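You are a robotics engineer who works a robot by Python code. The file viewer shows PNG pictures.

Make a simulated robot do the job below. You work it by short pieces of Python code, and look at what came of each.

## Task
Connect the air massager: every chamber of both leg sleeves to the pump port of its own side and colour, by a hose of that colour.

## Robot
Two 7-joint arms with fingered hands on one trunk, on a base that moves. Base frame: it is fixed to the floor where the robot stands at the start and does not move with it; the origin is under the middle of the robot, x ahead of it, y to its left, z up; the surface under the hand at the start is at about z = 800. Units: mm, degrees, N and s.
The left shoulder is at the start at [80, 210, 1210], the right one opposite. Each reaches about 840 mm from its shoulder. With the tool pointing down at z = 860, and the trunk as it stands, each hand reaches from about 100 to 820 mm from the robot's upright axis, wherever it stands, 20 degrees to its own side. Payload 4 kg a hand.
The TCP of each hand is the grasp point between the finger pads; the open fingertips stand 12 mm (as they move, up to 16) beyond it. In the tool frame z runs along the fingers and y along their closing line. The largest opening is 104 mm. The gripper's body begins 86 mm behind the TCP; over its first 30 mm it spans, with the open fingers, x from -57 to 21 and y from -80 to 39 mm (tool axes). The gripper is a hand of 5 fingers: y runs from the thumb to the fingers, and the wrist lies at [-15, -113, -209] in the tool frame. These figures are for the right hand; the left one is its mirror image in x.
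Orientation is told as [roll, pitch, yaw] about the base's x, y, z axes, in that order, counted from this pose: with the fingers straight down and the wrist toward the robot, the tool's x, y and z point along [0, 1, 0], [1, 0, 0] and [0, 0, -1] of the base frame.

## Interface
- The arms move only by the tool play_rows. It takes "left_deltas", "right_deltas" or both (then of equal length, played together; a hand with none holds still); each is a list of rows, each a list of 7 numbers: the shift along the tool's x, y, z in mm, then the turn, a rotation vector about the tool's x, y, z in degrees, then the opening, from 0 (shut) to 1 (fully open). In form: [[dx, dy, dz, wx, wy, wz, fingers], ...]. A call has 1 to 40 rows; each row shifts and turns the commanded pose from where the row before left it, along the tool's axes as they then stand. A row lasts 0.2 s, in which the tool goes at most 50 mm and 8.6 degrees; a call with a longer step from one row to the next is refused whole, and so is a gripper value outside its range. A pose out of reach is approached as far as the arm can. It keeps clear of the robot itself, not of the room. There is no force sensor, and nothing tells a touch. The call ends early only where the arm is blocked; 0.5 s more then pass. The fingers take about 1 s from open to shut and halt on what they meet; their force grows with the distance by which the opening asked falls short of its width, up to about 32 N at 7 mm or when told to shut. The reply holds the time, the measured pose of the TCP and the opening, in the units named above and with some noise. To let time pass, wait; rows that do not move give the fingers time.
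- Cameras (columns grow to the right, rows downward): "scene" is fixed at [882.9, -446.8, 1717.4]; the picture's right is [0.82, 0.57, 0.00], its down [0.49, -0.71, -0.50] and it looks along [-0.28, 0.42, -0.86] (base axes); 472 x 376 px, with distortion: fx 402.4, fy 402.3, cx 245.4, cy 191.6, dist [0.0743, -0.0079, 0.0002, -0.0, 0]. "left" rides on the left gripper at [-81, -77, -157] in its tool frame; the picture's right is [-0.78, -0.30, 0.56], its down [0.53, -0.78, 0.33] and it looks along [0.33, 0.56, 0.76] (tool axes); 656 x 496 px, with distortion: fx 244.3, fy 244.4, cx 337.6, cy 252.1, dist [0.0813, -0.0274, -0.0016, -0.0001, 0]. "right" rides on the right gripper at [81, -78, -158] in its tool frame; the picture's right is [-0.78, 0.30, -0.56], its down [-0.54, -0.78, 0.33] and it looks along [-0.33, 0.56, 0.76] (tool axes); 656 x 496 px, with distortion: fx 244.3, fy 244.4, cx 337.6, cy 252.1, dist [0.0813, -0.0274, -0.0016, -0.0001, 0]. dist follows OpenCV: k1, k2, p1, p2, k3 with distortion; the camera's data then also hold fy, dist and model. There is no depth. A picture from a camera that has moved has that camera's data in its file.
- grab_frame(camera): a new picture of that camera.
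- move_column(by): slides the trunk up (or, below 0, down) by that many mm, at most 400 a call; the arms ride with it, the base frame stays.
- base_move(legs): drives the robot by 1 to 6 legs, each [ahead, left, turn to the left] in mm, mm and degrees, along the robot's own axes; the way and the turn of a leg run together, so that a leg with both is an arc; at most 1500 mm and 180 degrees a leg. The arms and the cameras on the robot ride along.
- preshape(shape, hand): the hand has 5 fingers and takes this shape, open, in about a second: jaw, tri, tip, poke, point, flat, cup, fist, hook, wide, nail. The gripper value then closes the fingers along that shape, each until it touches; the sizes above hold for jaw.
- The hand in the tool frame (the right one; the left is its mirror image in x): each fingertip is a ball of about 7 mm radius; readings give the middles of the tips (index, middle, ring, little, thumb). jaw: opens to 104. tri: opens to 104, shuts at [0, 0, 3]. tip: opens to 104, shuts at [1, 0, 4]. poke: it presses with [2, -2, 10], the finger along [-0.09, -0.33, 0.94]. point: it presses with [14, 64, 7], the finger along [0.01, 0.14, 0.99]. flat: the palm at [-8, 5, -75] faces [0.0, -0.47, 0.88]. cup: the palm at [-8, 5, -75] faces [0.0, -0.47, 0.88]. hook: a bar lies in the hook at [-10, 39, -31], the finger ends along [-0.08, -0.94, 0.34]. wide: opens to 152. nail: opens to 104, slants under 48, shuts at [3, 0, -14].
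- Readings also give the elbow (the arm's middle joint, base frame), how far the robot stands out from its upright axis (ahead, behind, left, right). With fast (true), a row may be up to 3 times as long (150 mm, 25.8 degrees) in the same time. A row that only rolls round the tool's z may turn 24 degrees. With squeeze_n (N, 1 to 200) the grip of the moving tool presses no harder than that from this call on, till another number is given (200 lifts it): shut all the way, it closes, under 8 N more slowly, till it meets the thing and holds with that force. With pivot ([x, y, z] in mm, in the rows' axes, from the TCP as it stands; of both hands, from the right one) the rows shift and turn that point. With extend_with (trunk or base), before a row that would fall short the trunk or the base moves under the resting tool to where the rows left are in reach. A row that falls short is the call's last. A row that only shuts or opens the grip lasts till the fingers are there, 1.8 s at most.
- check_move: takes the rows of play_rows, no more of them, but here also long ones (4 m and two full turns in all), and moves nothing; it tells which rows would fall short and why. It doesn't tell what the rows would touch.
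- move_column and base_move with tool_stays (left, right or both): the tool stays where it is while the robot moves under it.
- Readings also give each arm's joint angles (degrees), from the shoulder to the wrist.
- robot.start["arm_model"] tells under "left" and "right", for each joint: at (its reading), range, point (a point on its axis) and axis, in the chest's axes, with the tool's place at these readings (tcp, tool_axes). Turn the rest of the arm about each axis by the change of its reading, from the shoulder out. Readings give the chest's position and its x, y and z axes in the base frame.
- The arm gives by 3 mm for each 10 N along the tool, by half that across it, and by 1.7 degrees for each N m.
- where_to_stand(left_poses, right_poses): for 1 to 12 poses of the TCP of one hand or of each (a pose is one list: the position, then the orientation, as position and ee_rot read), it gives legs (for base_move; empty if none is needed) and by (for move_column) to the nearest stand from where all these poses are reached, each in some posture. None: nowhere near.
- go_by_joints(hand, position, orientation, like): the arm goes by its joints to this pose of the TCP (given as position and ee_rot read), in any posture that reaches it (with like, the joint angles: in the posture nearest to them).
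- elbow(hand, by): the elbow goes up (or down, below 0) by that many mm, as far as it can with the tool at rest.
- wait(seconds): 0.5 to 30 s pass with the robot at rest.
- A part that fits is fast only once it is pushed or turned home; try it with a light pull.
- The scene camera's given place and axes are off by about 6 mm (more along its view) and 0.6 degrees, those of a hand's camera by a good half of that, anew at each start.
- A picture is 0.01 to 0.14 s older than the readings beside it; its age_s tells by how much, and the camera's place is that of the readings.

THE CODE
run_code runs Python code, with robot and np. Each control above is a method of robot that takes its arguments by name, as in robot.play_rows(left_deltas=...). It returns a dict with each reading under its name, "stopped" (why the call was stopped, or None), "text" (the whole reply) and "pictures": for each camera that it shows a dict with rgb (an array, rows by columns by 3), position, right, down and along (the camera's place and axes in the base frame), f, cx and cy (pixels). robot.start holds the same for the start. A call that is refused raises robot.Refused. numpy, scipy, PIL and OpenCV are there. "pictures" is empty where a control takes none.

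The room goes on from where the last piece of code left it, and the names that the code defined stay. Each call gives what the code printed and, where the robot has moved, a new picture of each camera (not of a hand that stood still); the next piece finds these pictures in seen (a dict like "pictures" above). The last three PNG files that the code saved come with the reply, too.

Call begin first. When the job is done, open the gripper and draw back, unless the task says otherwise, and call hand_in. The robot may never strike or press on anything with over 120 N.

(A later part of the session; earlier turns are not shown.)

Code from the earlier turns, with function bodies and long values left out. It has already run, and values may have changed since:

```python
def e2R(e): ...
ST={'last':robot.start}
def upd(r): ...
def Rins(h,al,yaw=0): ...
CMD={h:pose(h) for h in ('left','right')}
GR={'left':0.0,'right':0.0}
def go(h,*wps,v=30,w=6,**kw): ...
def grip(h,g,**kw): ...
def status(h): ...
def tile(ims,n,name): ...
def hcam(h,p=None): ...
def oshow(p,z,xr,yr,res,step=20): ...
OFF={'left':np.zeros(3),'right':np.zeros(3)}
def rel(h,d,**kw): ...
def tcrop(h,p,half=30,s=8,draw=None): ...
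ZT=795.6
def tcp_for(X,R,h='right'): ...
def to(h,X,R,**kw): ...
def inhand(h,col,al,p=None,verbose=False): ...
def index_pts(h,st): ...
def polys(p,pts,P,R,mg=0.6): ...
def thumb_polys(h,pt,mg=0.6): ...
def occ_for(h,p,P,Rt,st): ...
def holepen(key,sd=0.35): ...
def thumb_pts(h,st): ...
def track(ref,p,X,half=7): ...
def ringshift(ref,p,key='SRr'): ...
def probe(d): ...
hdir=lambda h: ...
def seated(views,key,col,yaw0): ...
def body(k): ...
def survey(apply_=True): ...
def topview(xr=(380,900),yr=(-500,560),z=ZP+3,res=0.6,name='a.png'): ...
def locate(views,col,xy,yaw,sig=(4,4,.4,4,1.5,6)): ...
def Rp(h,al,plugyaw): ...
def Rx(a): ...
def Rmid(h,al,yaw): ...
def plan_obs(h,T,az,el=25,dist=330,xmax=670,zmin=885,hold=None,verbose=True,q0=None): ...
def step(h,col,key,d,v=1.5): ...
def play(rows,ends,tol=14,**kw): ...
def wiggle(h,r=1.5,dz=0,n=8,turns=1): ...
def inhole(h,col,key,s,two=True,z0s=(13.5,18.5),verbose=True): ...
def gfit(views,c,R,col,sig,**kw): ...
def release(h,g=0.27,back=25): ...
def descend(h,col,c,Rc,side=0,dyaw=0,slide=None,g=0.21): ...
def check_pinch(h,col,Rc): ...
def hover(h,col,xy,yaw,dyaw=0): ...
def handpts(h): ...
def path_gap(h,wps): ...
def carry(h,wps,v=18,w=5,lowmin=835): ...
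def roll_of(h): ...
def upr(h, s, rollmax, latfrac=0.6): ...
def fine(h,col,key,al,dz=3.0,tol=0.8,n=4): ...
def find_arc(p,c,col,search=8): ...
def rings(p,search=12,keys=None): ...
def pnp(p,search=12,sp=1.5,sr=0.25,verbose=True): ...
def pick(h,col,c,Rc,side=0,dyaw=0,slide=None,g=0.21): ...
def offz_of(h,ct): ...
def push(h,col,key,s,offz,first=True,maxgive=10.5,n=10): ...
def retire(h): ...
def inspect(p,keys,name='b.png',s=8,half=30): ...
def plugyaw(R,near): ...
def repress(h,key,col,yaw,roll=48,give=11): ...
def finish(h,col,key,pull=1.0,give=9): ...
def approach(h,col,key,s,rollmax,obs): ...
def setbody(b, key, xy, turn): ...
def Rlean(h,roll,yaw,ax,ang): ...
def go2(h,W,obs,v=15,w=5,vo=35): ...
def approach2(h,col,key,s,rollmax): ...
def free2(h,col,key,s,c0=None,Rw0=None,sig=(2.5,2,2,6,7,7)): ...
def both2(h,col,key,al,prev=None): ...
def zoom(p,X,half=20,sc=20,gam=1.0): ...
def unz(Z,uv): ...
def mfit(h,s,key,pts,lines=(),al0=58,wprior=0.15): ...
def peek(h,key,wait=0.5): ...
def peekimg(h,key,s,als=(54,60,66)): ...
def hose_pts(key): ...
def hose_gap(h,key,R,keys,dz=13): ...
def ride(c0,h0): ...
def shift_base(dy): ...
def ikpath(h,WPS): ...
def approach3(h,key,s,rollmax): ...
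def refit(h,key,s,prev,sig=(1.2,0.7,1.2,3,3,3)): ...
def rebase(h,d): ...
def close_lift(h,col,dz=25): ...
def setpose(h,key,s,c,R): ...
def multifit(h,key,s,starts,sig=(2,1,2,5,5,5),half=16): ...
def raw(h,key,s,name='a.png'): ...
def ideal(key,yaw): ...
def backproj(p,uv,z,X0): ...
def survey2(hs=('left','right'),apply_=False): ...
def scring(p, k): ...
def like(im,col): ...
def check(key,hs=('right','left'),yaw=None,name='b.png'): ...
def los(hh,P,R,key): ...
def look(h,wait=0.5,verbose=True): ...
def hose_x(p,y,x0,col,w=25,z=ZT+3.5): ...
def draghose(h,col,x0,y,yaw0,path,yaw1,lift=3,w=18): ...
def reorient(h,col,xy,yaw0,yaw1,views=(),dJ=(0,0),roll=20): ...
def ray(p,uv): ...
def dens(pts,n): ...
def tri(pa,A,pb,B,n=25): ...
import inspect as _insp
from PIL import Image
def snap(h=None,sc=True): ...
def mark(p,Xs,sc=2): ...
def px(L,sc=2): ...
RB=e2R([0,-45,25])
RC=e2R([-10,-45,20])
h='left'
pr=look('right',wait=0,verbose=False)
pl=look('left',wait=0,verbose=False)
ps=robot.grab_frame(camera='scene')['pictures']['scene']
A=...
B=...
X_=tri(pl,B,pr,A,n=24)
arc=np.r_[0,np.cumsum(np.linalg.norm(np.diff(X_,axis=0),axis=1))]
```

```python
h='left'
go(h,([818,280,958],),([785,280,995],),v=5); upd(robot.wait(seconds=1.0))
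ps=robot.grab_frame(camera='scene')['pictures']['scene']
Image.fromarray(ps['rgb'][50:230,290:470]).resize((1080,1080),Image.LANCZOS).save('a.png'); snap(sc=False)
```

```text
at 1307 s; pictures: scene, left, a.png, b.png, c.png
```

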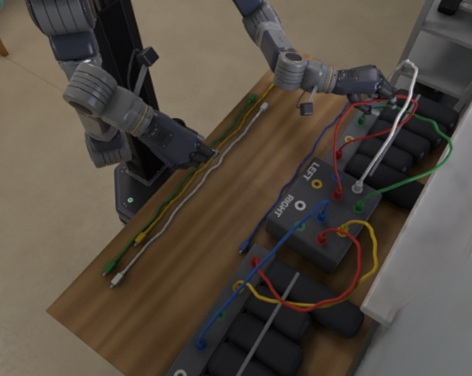

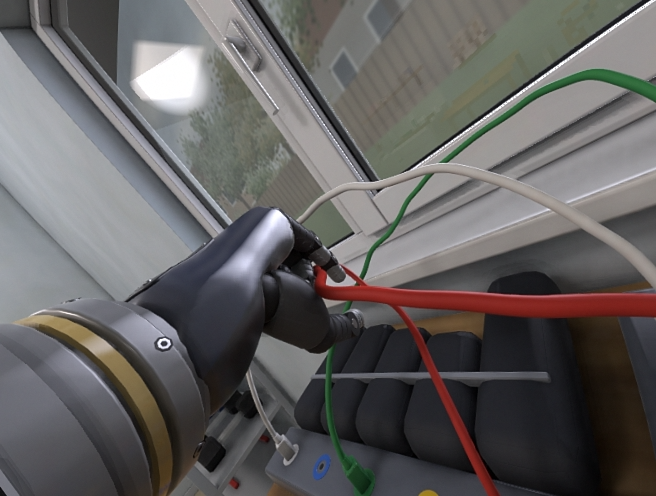

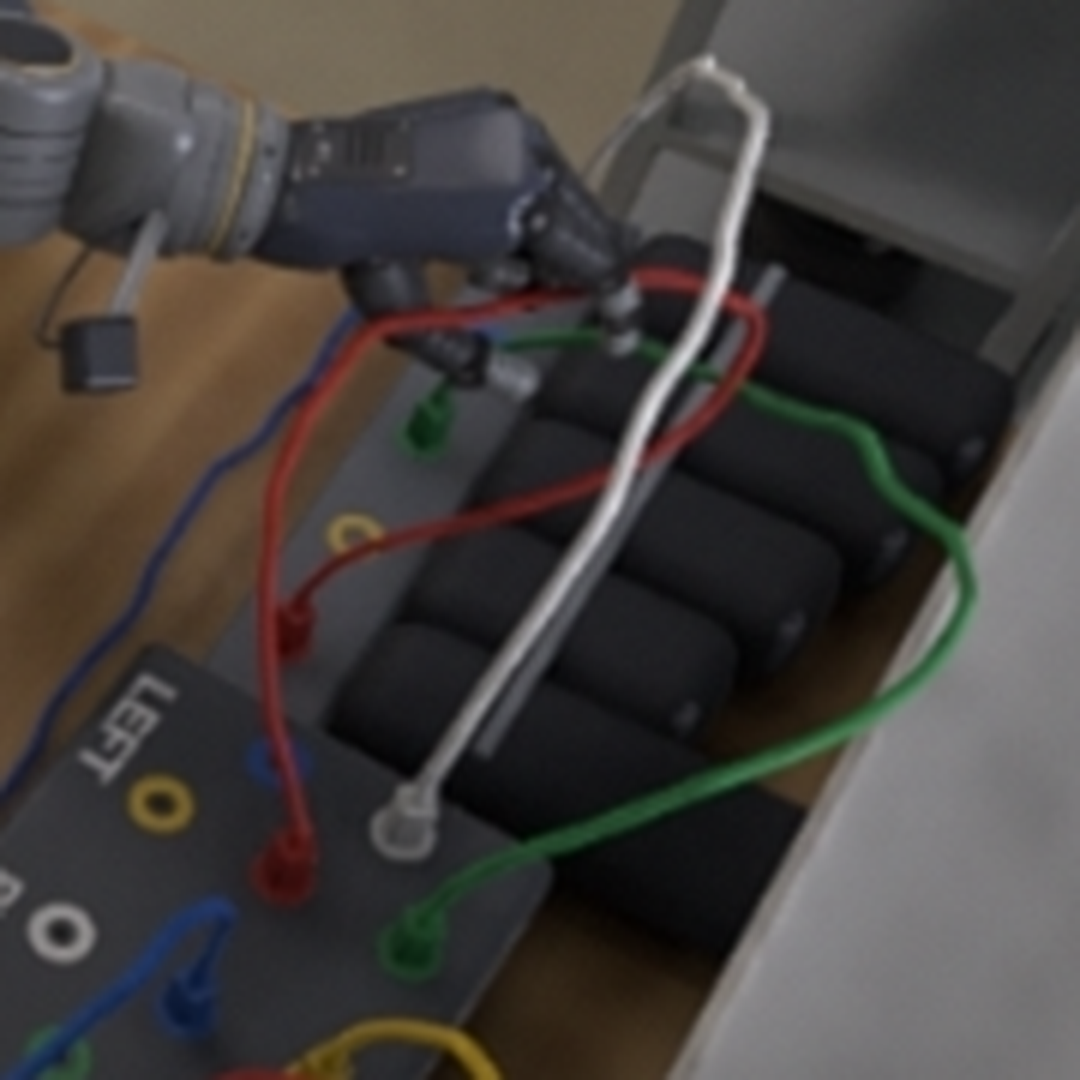

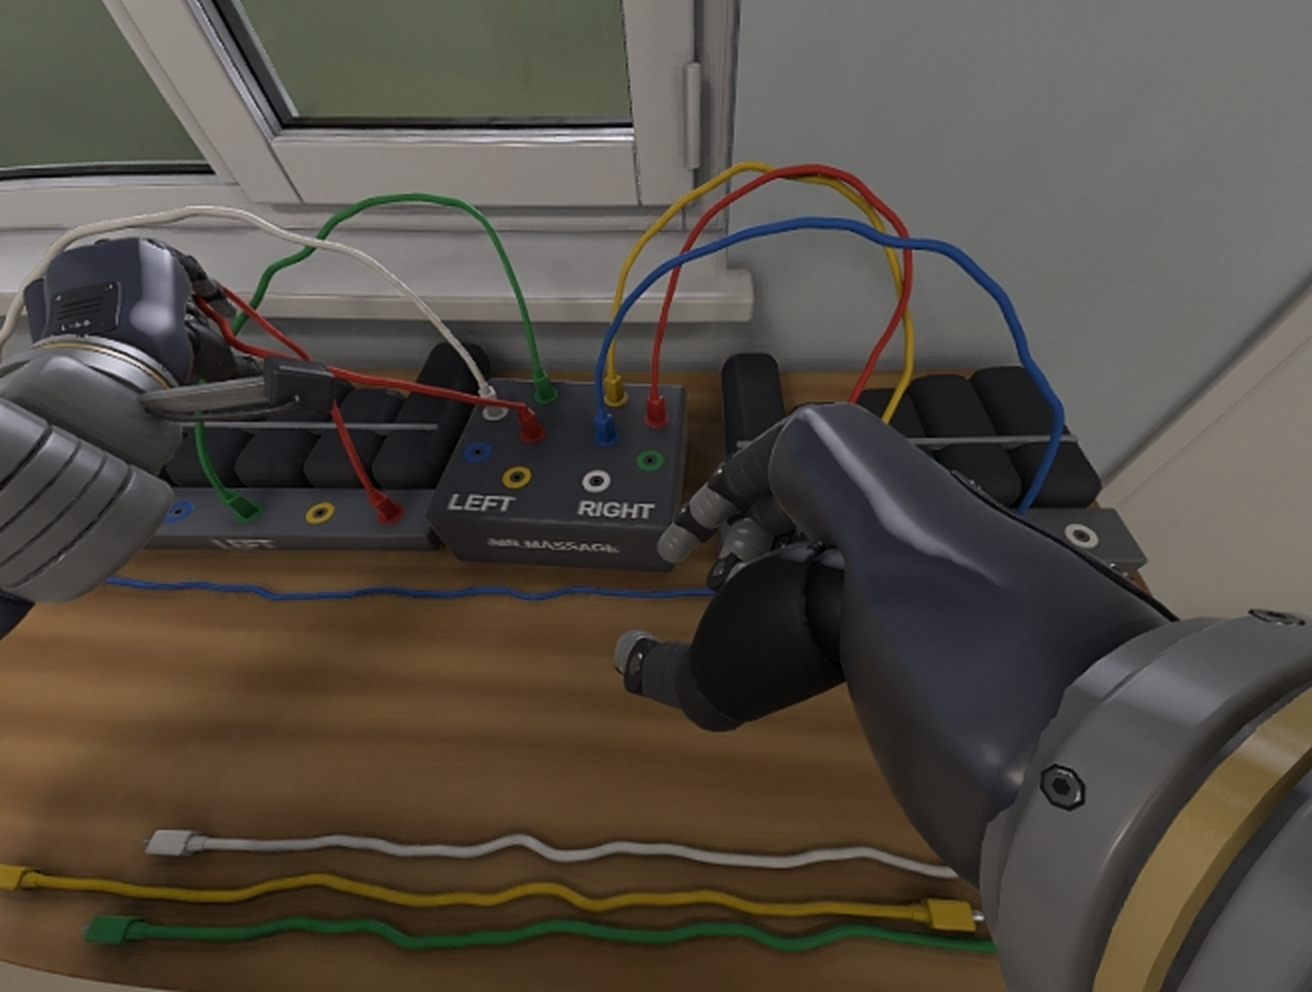

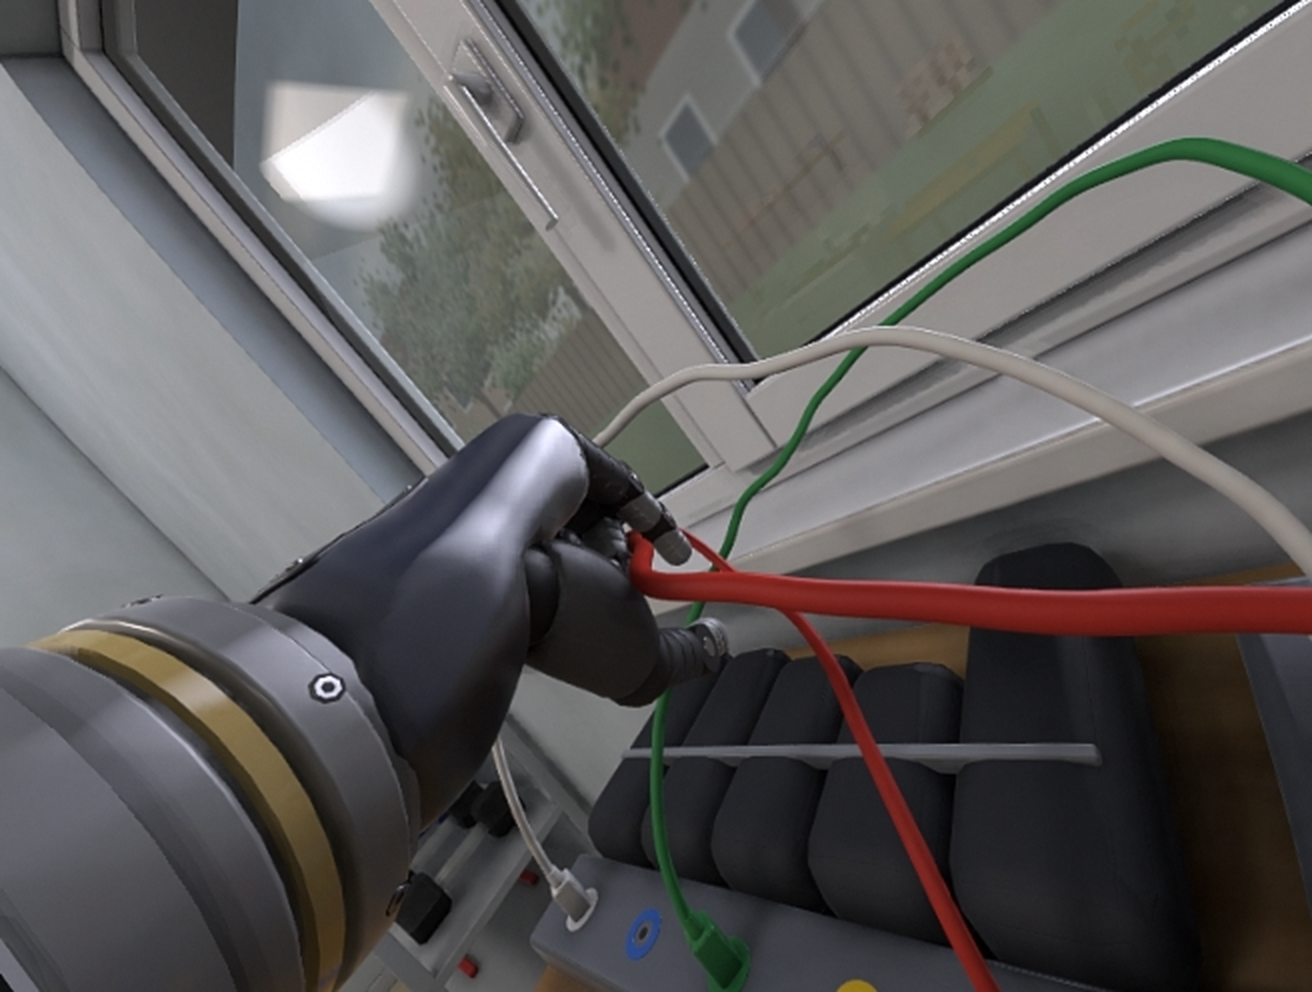

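```python
h='left'
grip(h,0,squeeze_n=3)
wp=[([745,250,1005],RB),([680,200,985],e2R([0,-35,30])),([625,150,925],e2R([0,-20,40])),([598,125,858],e2R([0,-10,45]))]
print(ikpath(h,wp)); print(path_gap(h,[(tcp_for(X,R,h),R) for X,R in wp]))
go('right',([520,-190,1060],Rins('right',38,-10)),v=25)
carry(h,wp,v=12); upd(robot.wait(seconds=0.5)); snap()
```

```text
[745, 250, 1005] [ -7.  34. -36.  83. -55. -74.  66.] 0.0 40.6
[680, 200, 985] [-41.  32.  -1.  84. -65. -83.  59.] 0.0 32.4
[625, 150, 925] [-71.  42.  39.  74. -79. -85.  65.] 0.0 29.5
[598, 125, 858] [-76.  46.  52.  66. -80. -84.  74.] 0.0 30.8
True
(36, 923)
path gap, low 154 923
left [600.5 122.3 865.5] [ -0.4 -10.1  45.3] w 0.1 q [ -31.6   40.6  -31.4   66.7  -28.2 -109.3   92.1] el [345.9 286.3 968.5] err [ 3.07 -1.28  2.98] [-0.21 -0.35  0.23]
at 1322 s; pictures: scene, right, left, a.png, b.png, c.png
```

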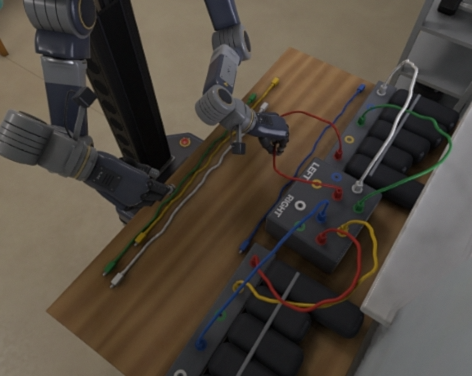

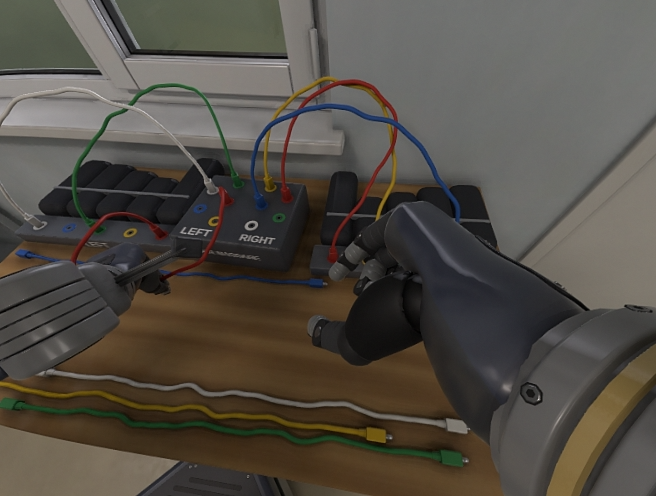

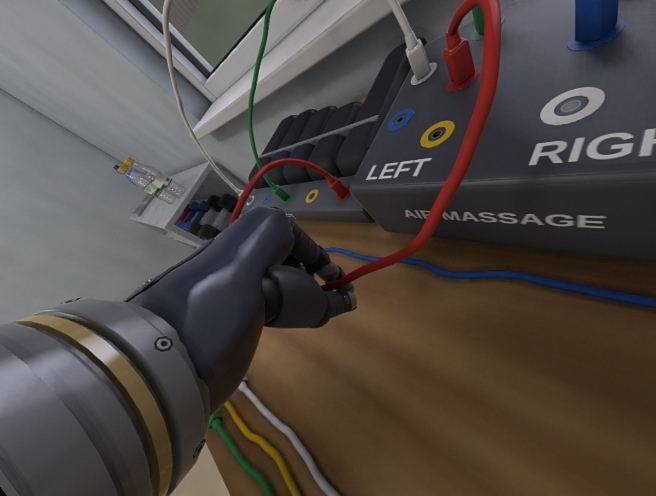

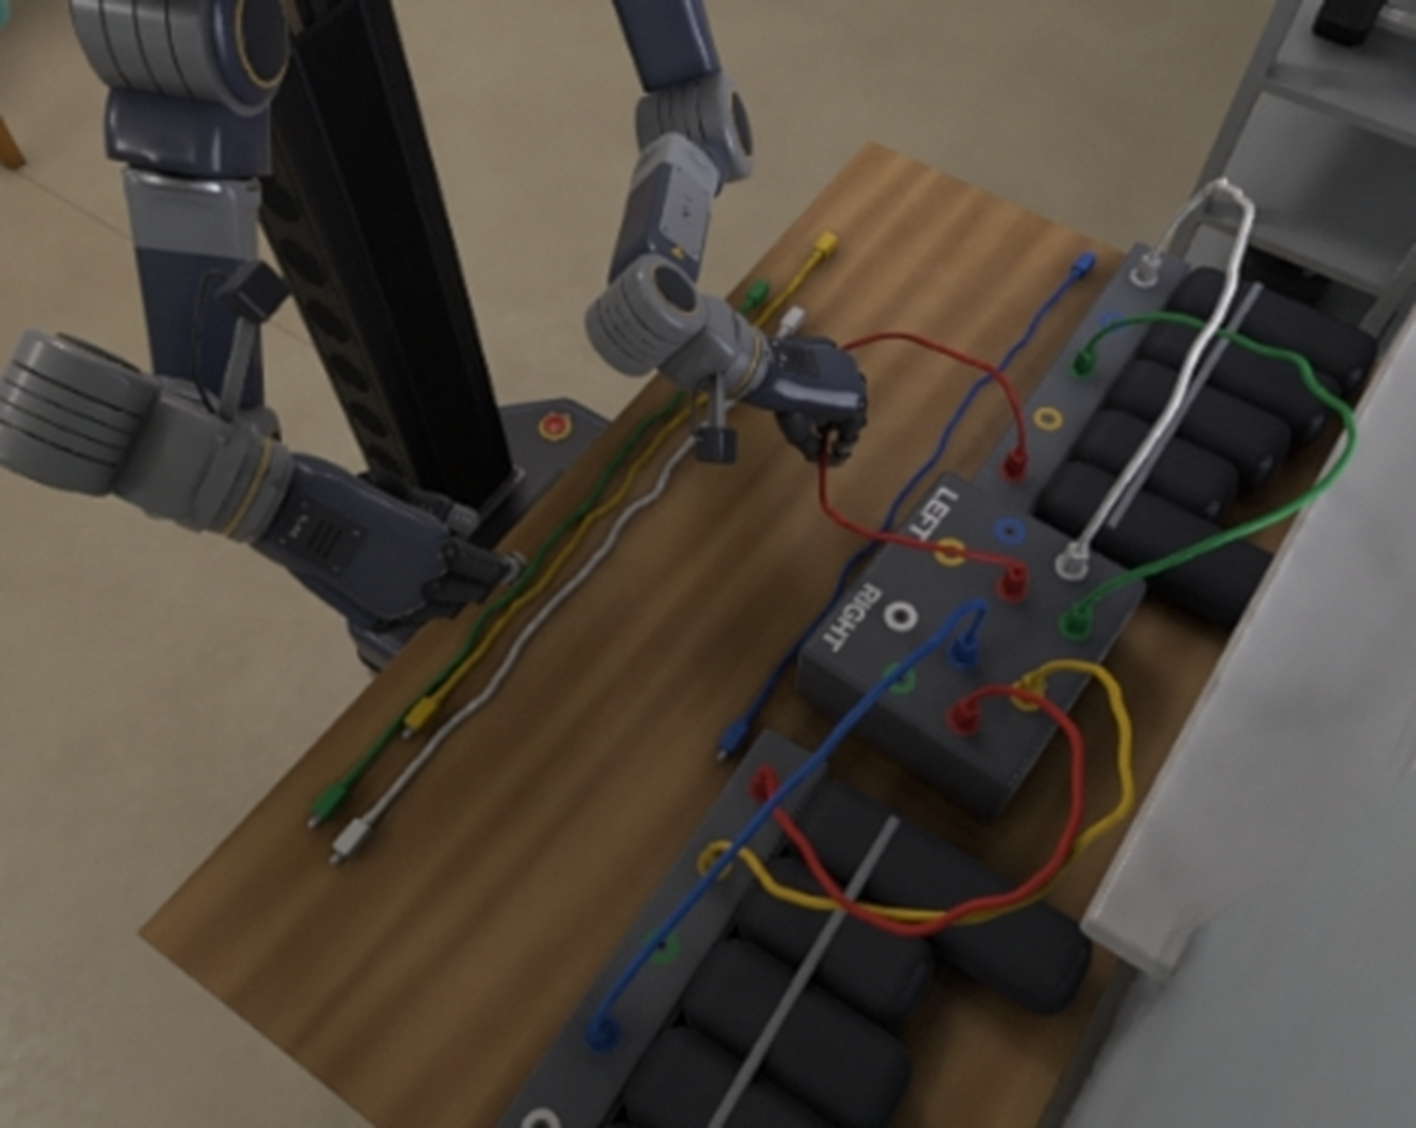

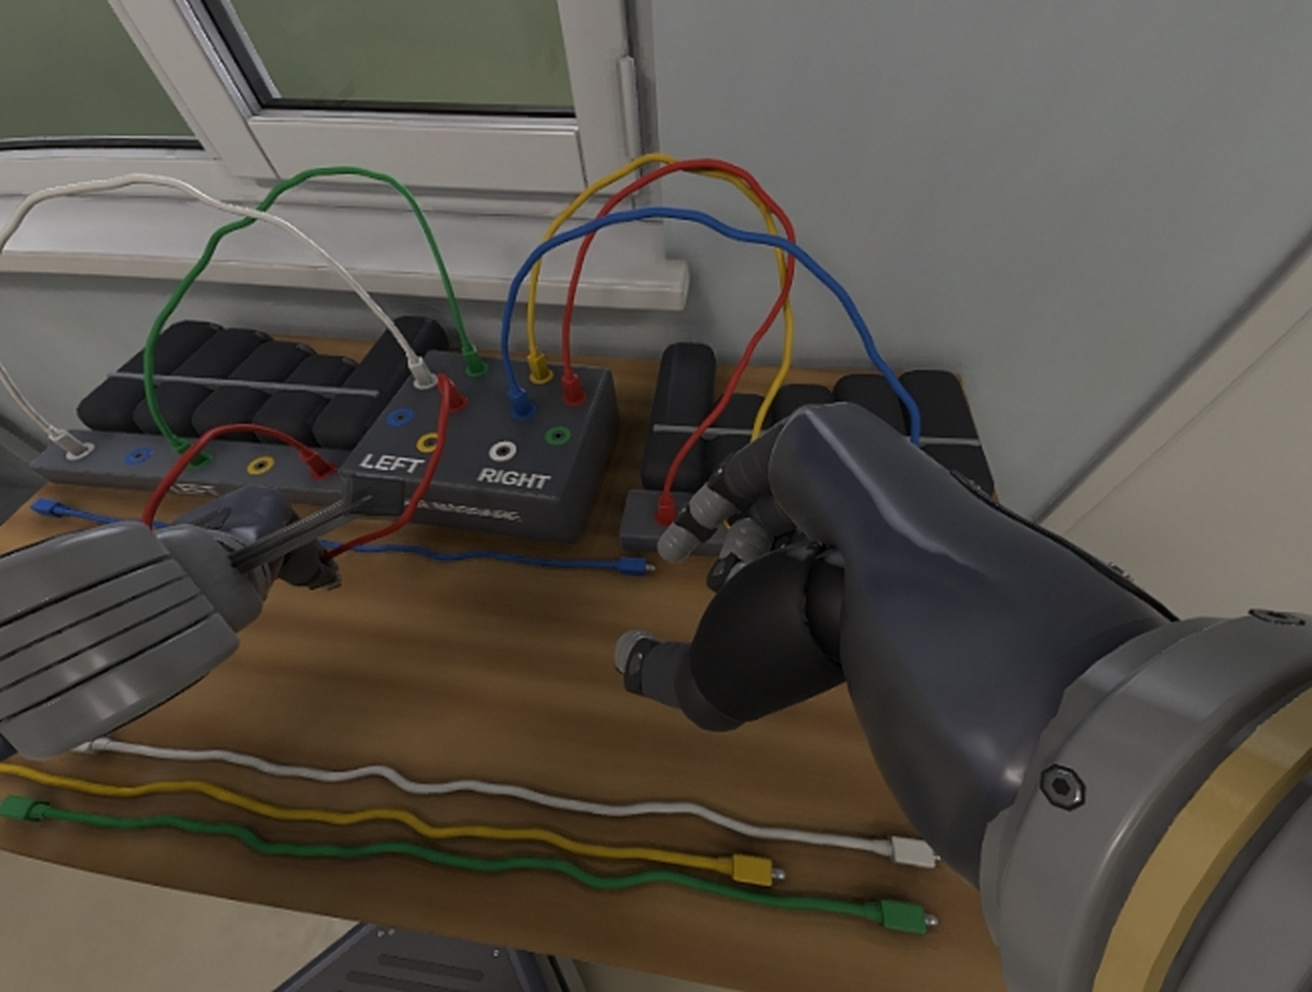

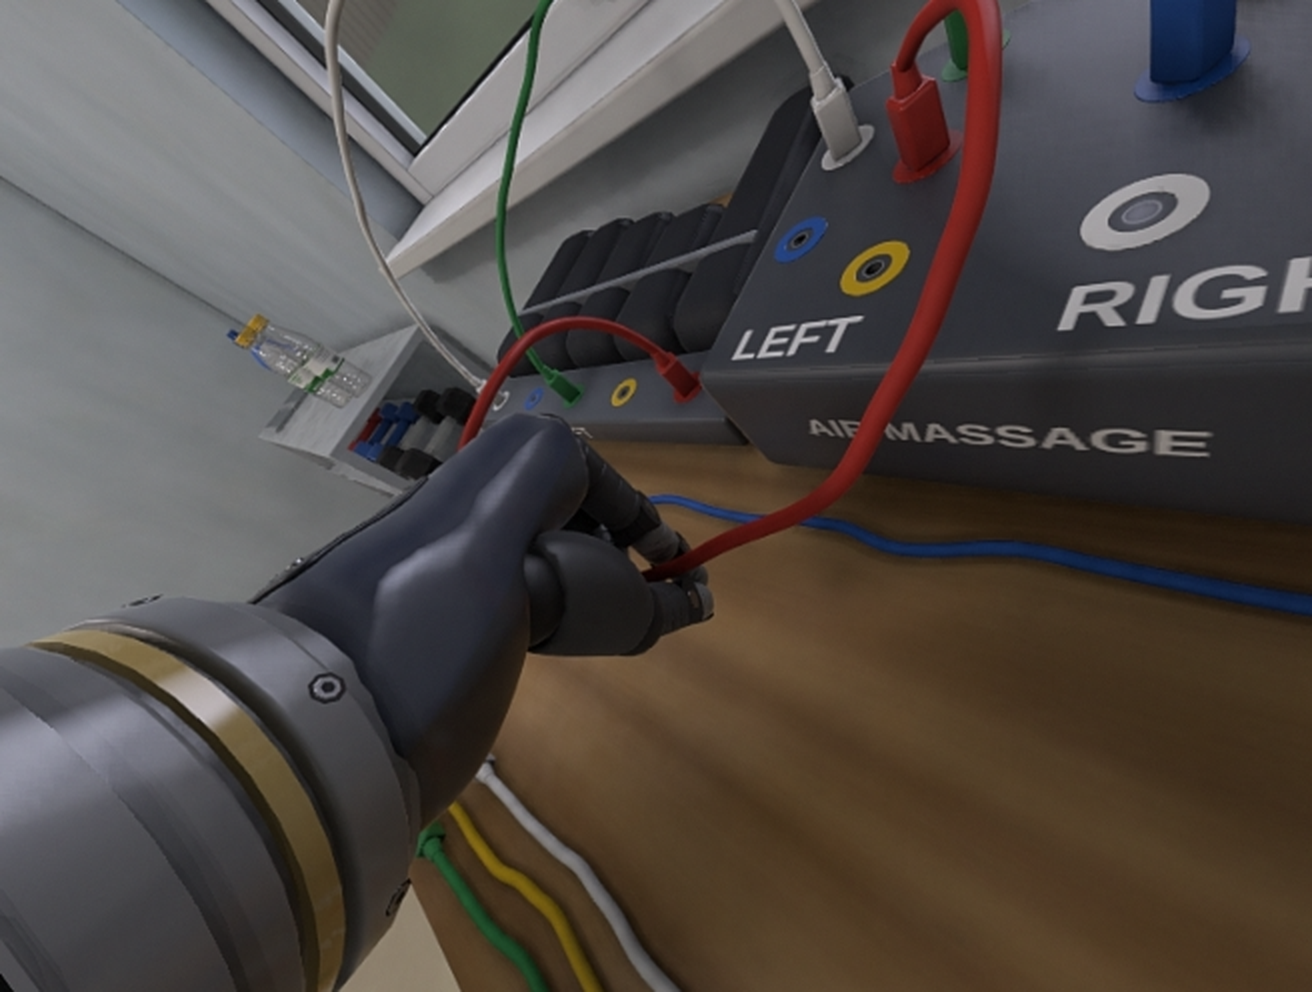

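```python
h='left'
grip(h,0.35,squeeze_n=200); upd(robot.wait(seconds=0.5))
rel(h,[8,8,45],v=5); upd(robot.wait(seconds=0.5)); a=hcam(h)['rgb']
rel(h,[0,10,70],v=10); upd(robot.wait(seconds=1.0)); b=hcam(h)['rgb']
Image.fromarray(np.hstack([a,b])).save('a.png'); status(h)
```

```text
left [605.8 140.8 981. ] [ -0.4 -10.2  45.1] w 36.6 q [ -42.7   46.1   -7.1   77.2  -47.6 -115.2   68.4] el [334.5 237.8 989.2] err [ 0.37 -0.78  3.48] [-0.14 -0.42  0.03]
at 1332 s; pictures: scene, left, a.png
```

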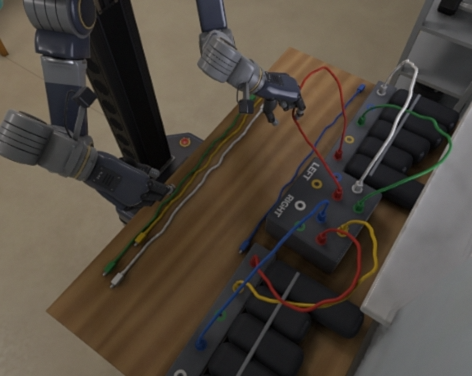

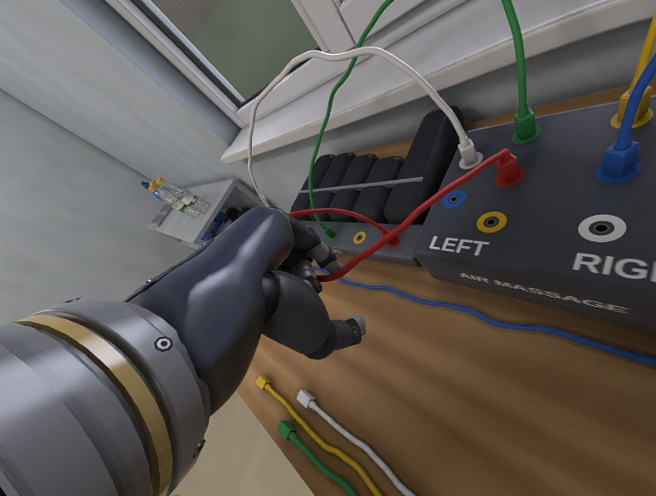

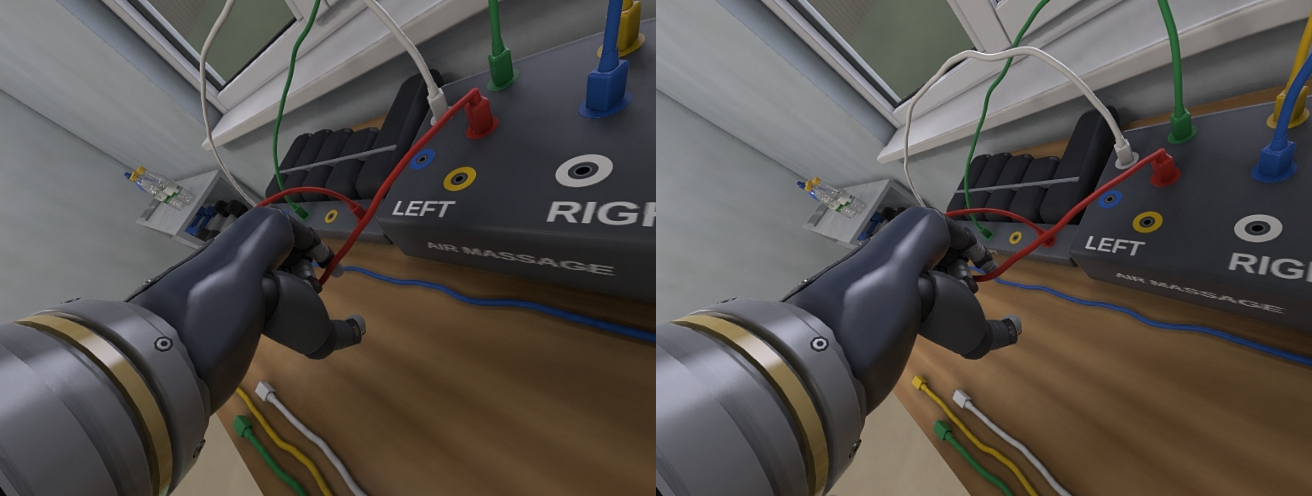

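```python
h='left'
R_=e2R([0,-3,42])
go(h,(tcp_for([585,125,850],R_,h),R_),v=10); upd(robot.wait(seconds=0.5)); a=hcam(h)['rgb']
for g in (0.45,0.55,0.65,0.75): grip(h,g)
upd(robot.wait(seconds=1.0)); b=hcam(h)['rgb']
Image.fromarray(np.hstack([a,b])).save('a.png'); status(h); print(ST['last']['left_fingertips'])
ps=robot.grab_frame(camera='scene')['pictures']['scene']
Image.fromarray(ps['rgb'][60:240,220:400]).resize((900,900),Image.LANCZOS).save('b.png')
```

```text
left [585.7 122.6 856.9] [-0.5 -3.2 42.1] w 77.5 q [ -47.7   34.7    0.5   72.5  -41.6 -102.1   78.5] el [290.2 259.6 950.4] err [ 0.93 -1.39  2.24] [-0.24 -0.48  0.07]
[[-0.4, 45.8, 4.2], [8.8, -3.8, -47.5], [25.6, -7.1, -56.0], [36.7, -8.0, -62.5], [0.3, -47.0, 2.8]]
at 1339 s; pictures: scene, left, a.png, b.png
```

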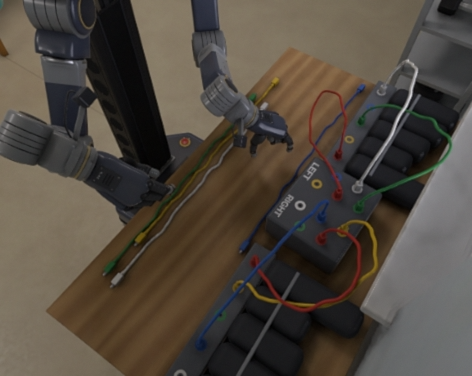

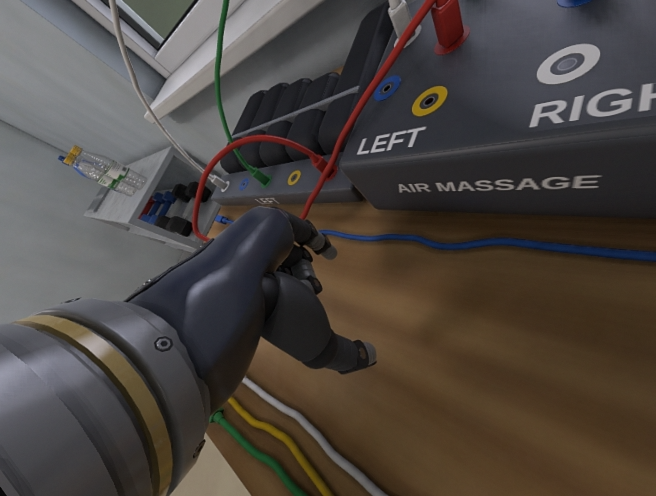

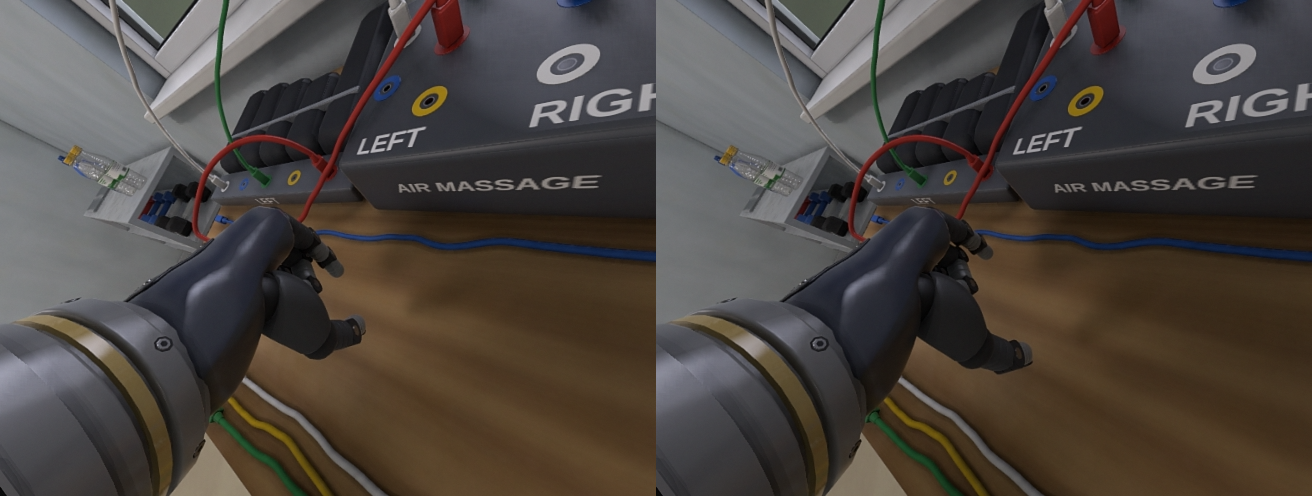

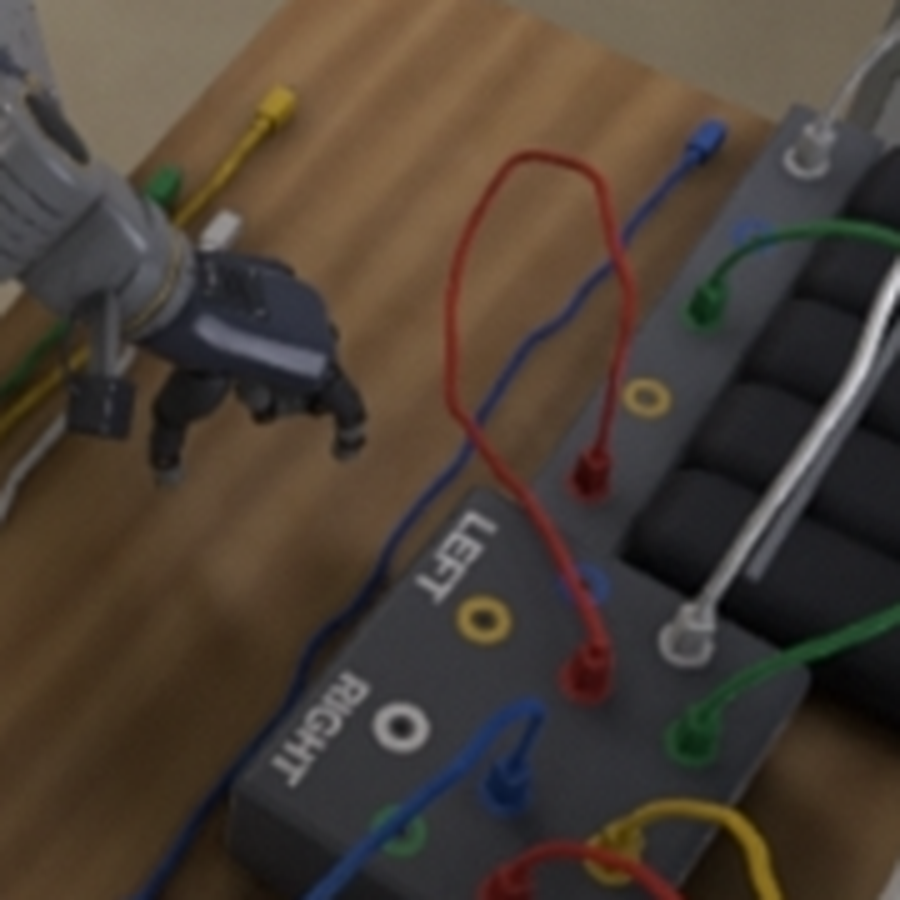

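```python
def drag2(h,col,x0,y,yaw0,path,yaw1,roll=15,lift=3,w=18,pre=True):
    GR[h]=0.2
    if pre:
        go(h,(tcp_for([x0-30,y,940],Rins(h,roll,yaw0),h),Rins(h,roll,yaw0)),v=30,w=7)
    p0=look(h,verbose=True); x=hose_x(p0,y,x0,col,w); print('hose at',x,y)
    R=Rins(h,roll,yaw0); X=np.array([x,y,ZT+8.5])
    to(h,X+[0,0,45],R,v=20); p1=look(h,verbose=False); to(h,X,R,v=6); upd(robot.wait(seconds=0.5)); a=tcrop(h,hcam(h),40,6)
    grip(h,0,squeeze_n=8); b=tcrop(h,hcam(h),40,6); W=[]
    for i,d in enumerate(path):
        Ri=Rins(h,roll,yaw0+(yaw1-yaw0)*(i+1)/len(path)); W.append((tcp_for(X+np.r_[d,lift],Ri,h)-OFF[h],Ri))
    rel(h,[0,0,lift],v=4); go(h,*W,v=10); d_=tcrop(h,hcam(h),40,6)
    grip(h,0.3,squeeze_n=200); rel(h,[0,0,80],v=12); tile([a,b,d_],3,'b.png'); status(h)
h='left'
GR[h]=0.25
go(h,([560,150,990],e2R([-5,-5,35])),([600,400,1000],Rins(h,15,0)),([630,450,950],Rins(h,15,0)),v=25); status(h)
p0=look(h)
Image.fromarray(oshow(p0,ZT+3,(480,760),(200,560),0.4)).save('a.png')
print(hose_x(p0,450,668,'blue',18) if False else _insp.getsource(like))
```

```text
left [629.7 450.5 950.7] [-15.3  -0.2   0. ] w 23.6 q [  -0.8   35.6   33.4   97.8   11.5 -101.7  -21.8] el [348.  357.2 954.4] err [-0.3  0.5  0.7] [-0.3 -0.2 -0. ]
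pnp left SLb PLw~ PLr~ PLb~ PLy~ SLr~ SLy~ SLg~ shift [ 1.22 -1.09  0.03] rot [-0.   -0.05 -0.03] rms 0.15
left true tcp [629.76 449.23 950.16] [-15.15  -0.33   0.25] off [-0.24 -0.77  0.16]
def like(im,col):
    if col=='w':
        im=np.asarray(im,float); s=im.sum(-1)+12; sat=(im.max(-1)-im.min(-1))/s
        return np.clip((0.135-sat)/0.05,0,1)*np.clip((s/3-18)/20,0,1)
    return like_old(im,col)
at 1344 s; pictures: scene, left, a.png
```

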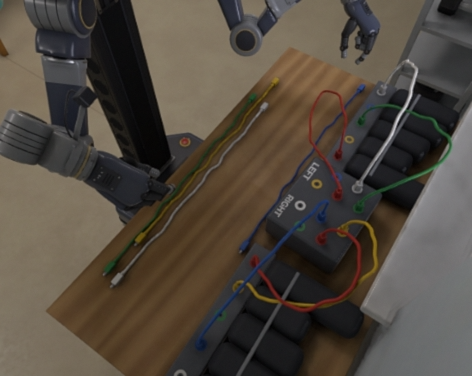

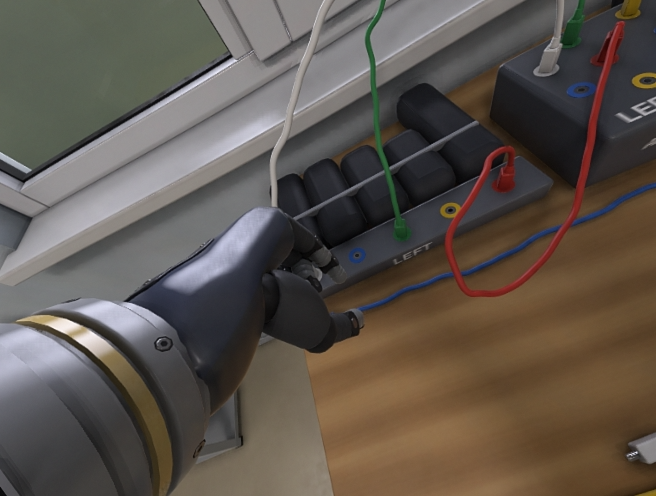

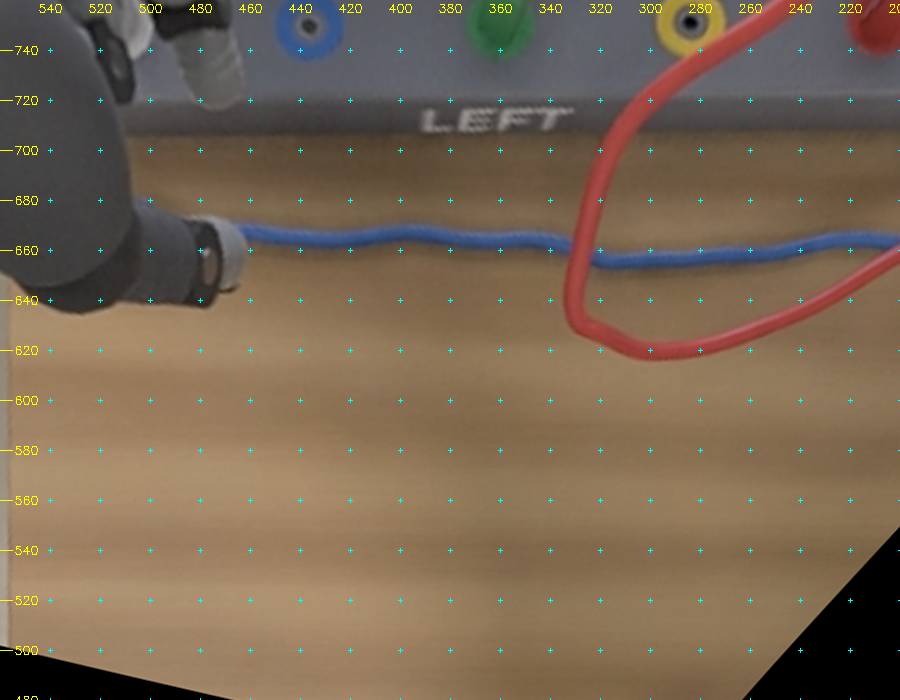

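```python
drag2('left','b',666,440,0,[(-50,0),(-110,0),(-165,-5)],0,pre=False)
go('left',([540,440,980],Rins('left',10,0)),v=20); p0=look('left')
Image.fromarray(oshow(p0,ZT+3,(400,740),(-50,560),0.5)).save('a.png')
```

```text
pnp left SLb PLw~ PLr~ PLb~ PLy~ SLr~ SLy~ SLg~ shift [ 1.21 -1.01 -0.02] rot [ 0.01 -0.05 -0.03] rms 0.15
left true tcp [629.7  449.19 950.22] [-15.15  -0.34   0.24] off [-0.3  -0.81  0.22]
hose at 664.6785769243236 440
left [498.8 436.3 890.8] [-15.2  -0.2   0.3] w 29.5 q [ -2.8   4.2  37.9 119.6  29.1 -96.4 -20.1] el [189.6 360.6 909.4] err [-0.19 -0.56 -0.27] [-0.2 -0.2  0.3]
pnp left PLy SLb PLb~ SLr~ SLy~ SLg~ shift [ 1.6  -0.81 -0.46] rot [ 0.01 -0.05 -0.08] rms 0.2
left true tcp [541.54 439.81 979.25] [-10.65  -0.37   0.29] off [ 1.54 -0.19 -0.75]
at 1361 s; pictures: scene, left, b.png, a.png
```

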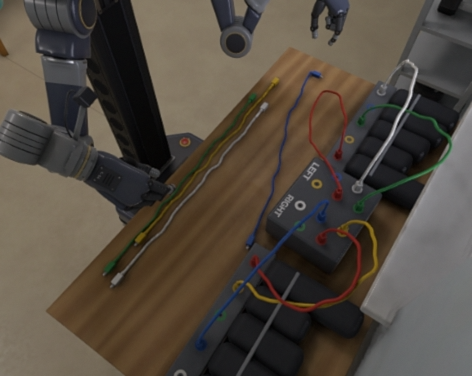

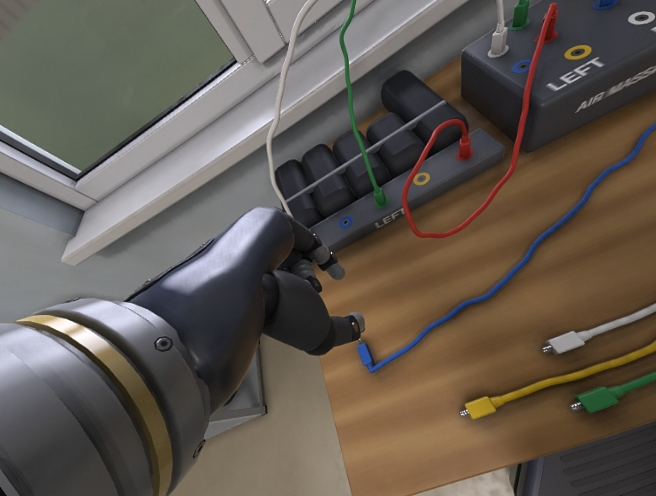

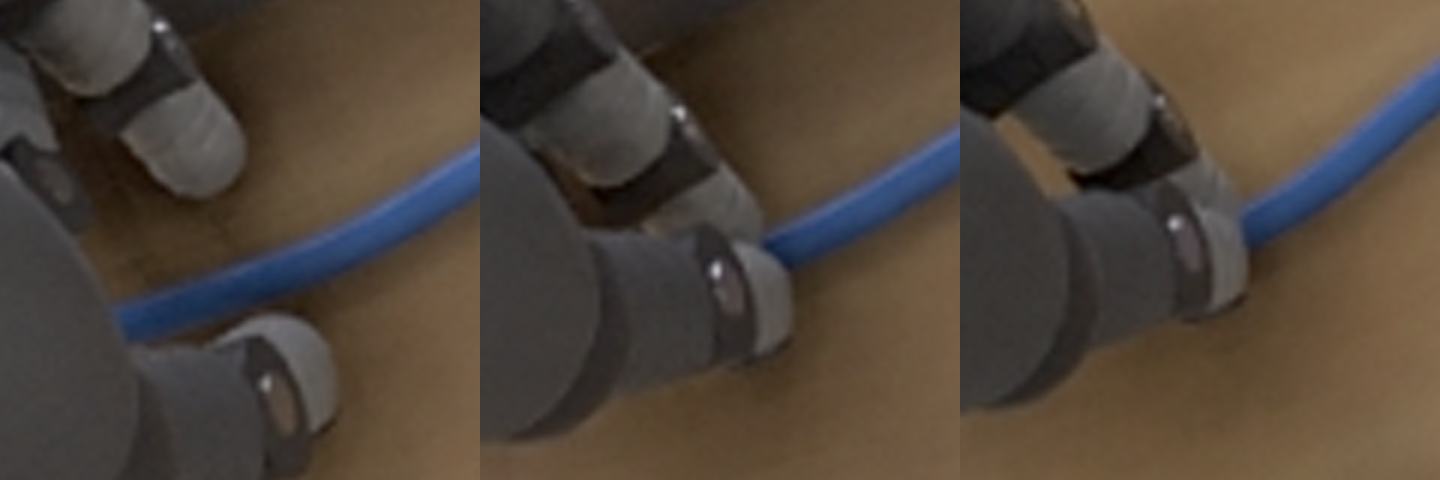

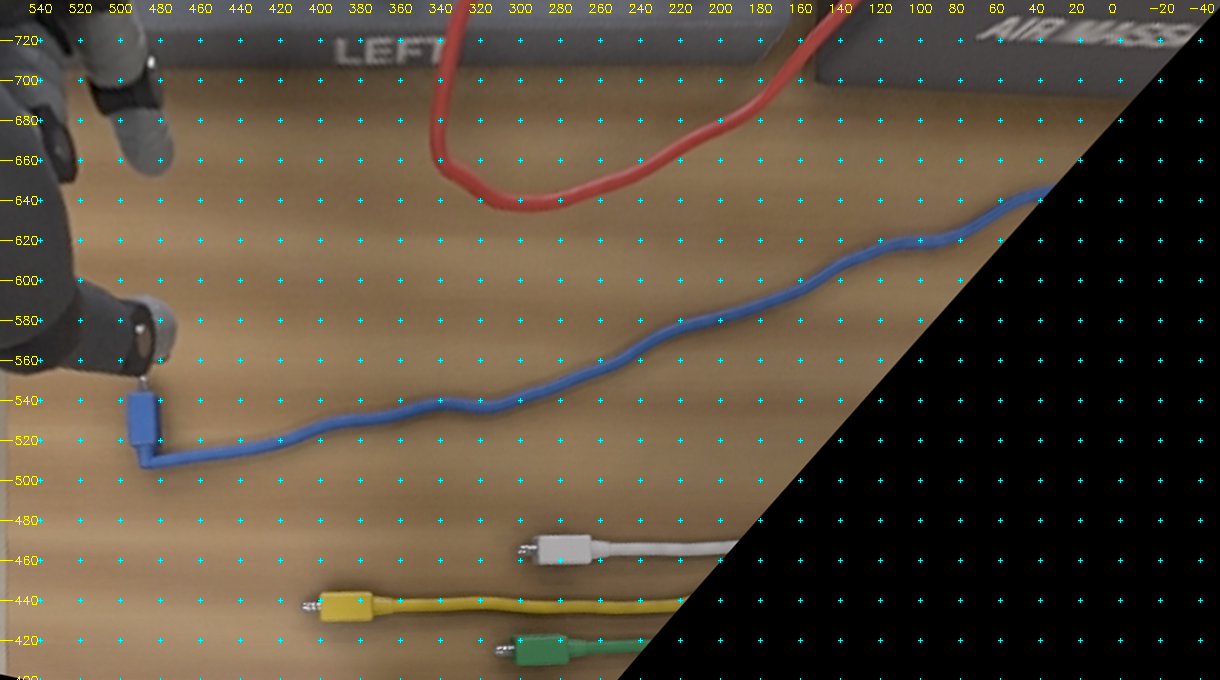

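```python
h='right'; GR[h]=0.2
R_=Rins(h,5,0)
go(h,(tcp_for([600,-130,960],R_,h),R_),v=25); status(h); p0=look(h)
Image.fromarray(oshow(p0,ZT+4,(560,760),(-200,100),0.25)).save('a.png')
```

```text
right [ 600.6 -129.8  968.2] [ 5.  -0.2  0.3] w 20.3 q [ 56.7  38.5 -45.4 107.9  35.6 -93.5   8.6] el [ 274.3 -204.   968.7] err [ 2.3  -0.78  1.09] [ 0.  -0.2  0.3]
pnp right PLy PRg PRw PLw~ PLg~ PLr~ PLb~ PRy~ PRr~ PRb~ SLr~ SRr~ shift [-0.4  -0.39  0.35] rot [ 0.02 -0.08 -0.1 ] rms 0.11
right true tcp [ 600.61 -128.91  968.2 ] [ 5.14 -0.23  0.38] off [2.31 0.1  1.09]
at 1363 s; pictures: scene, right, a.png
```

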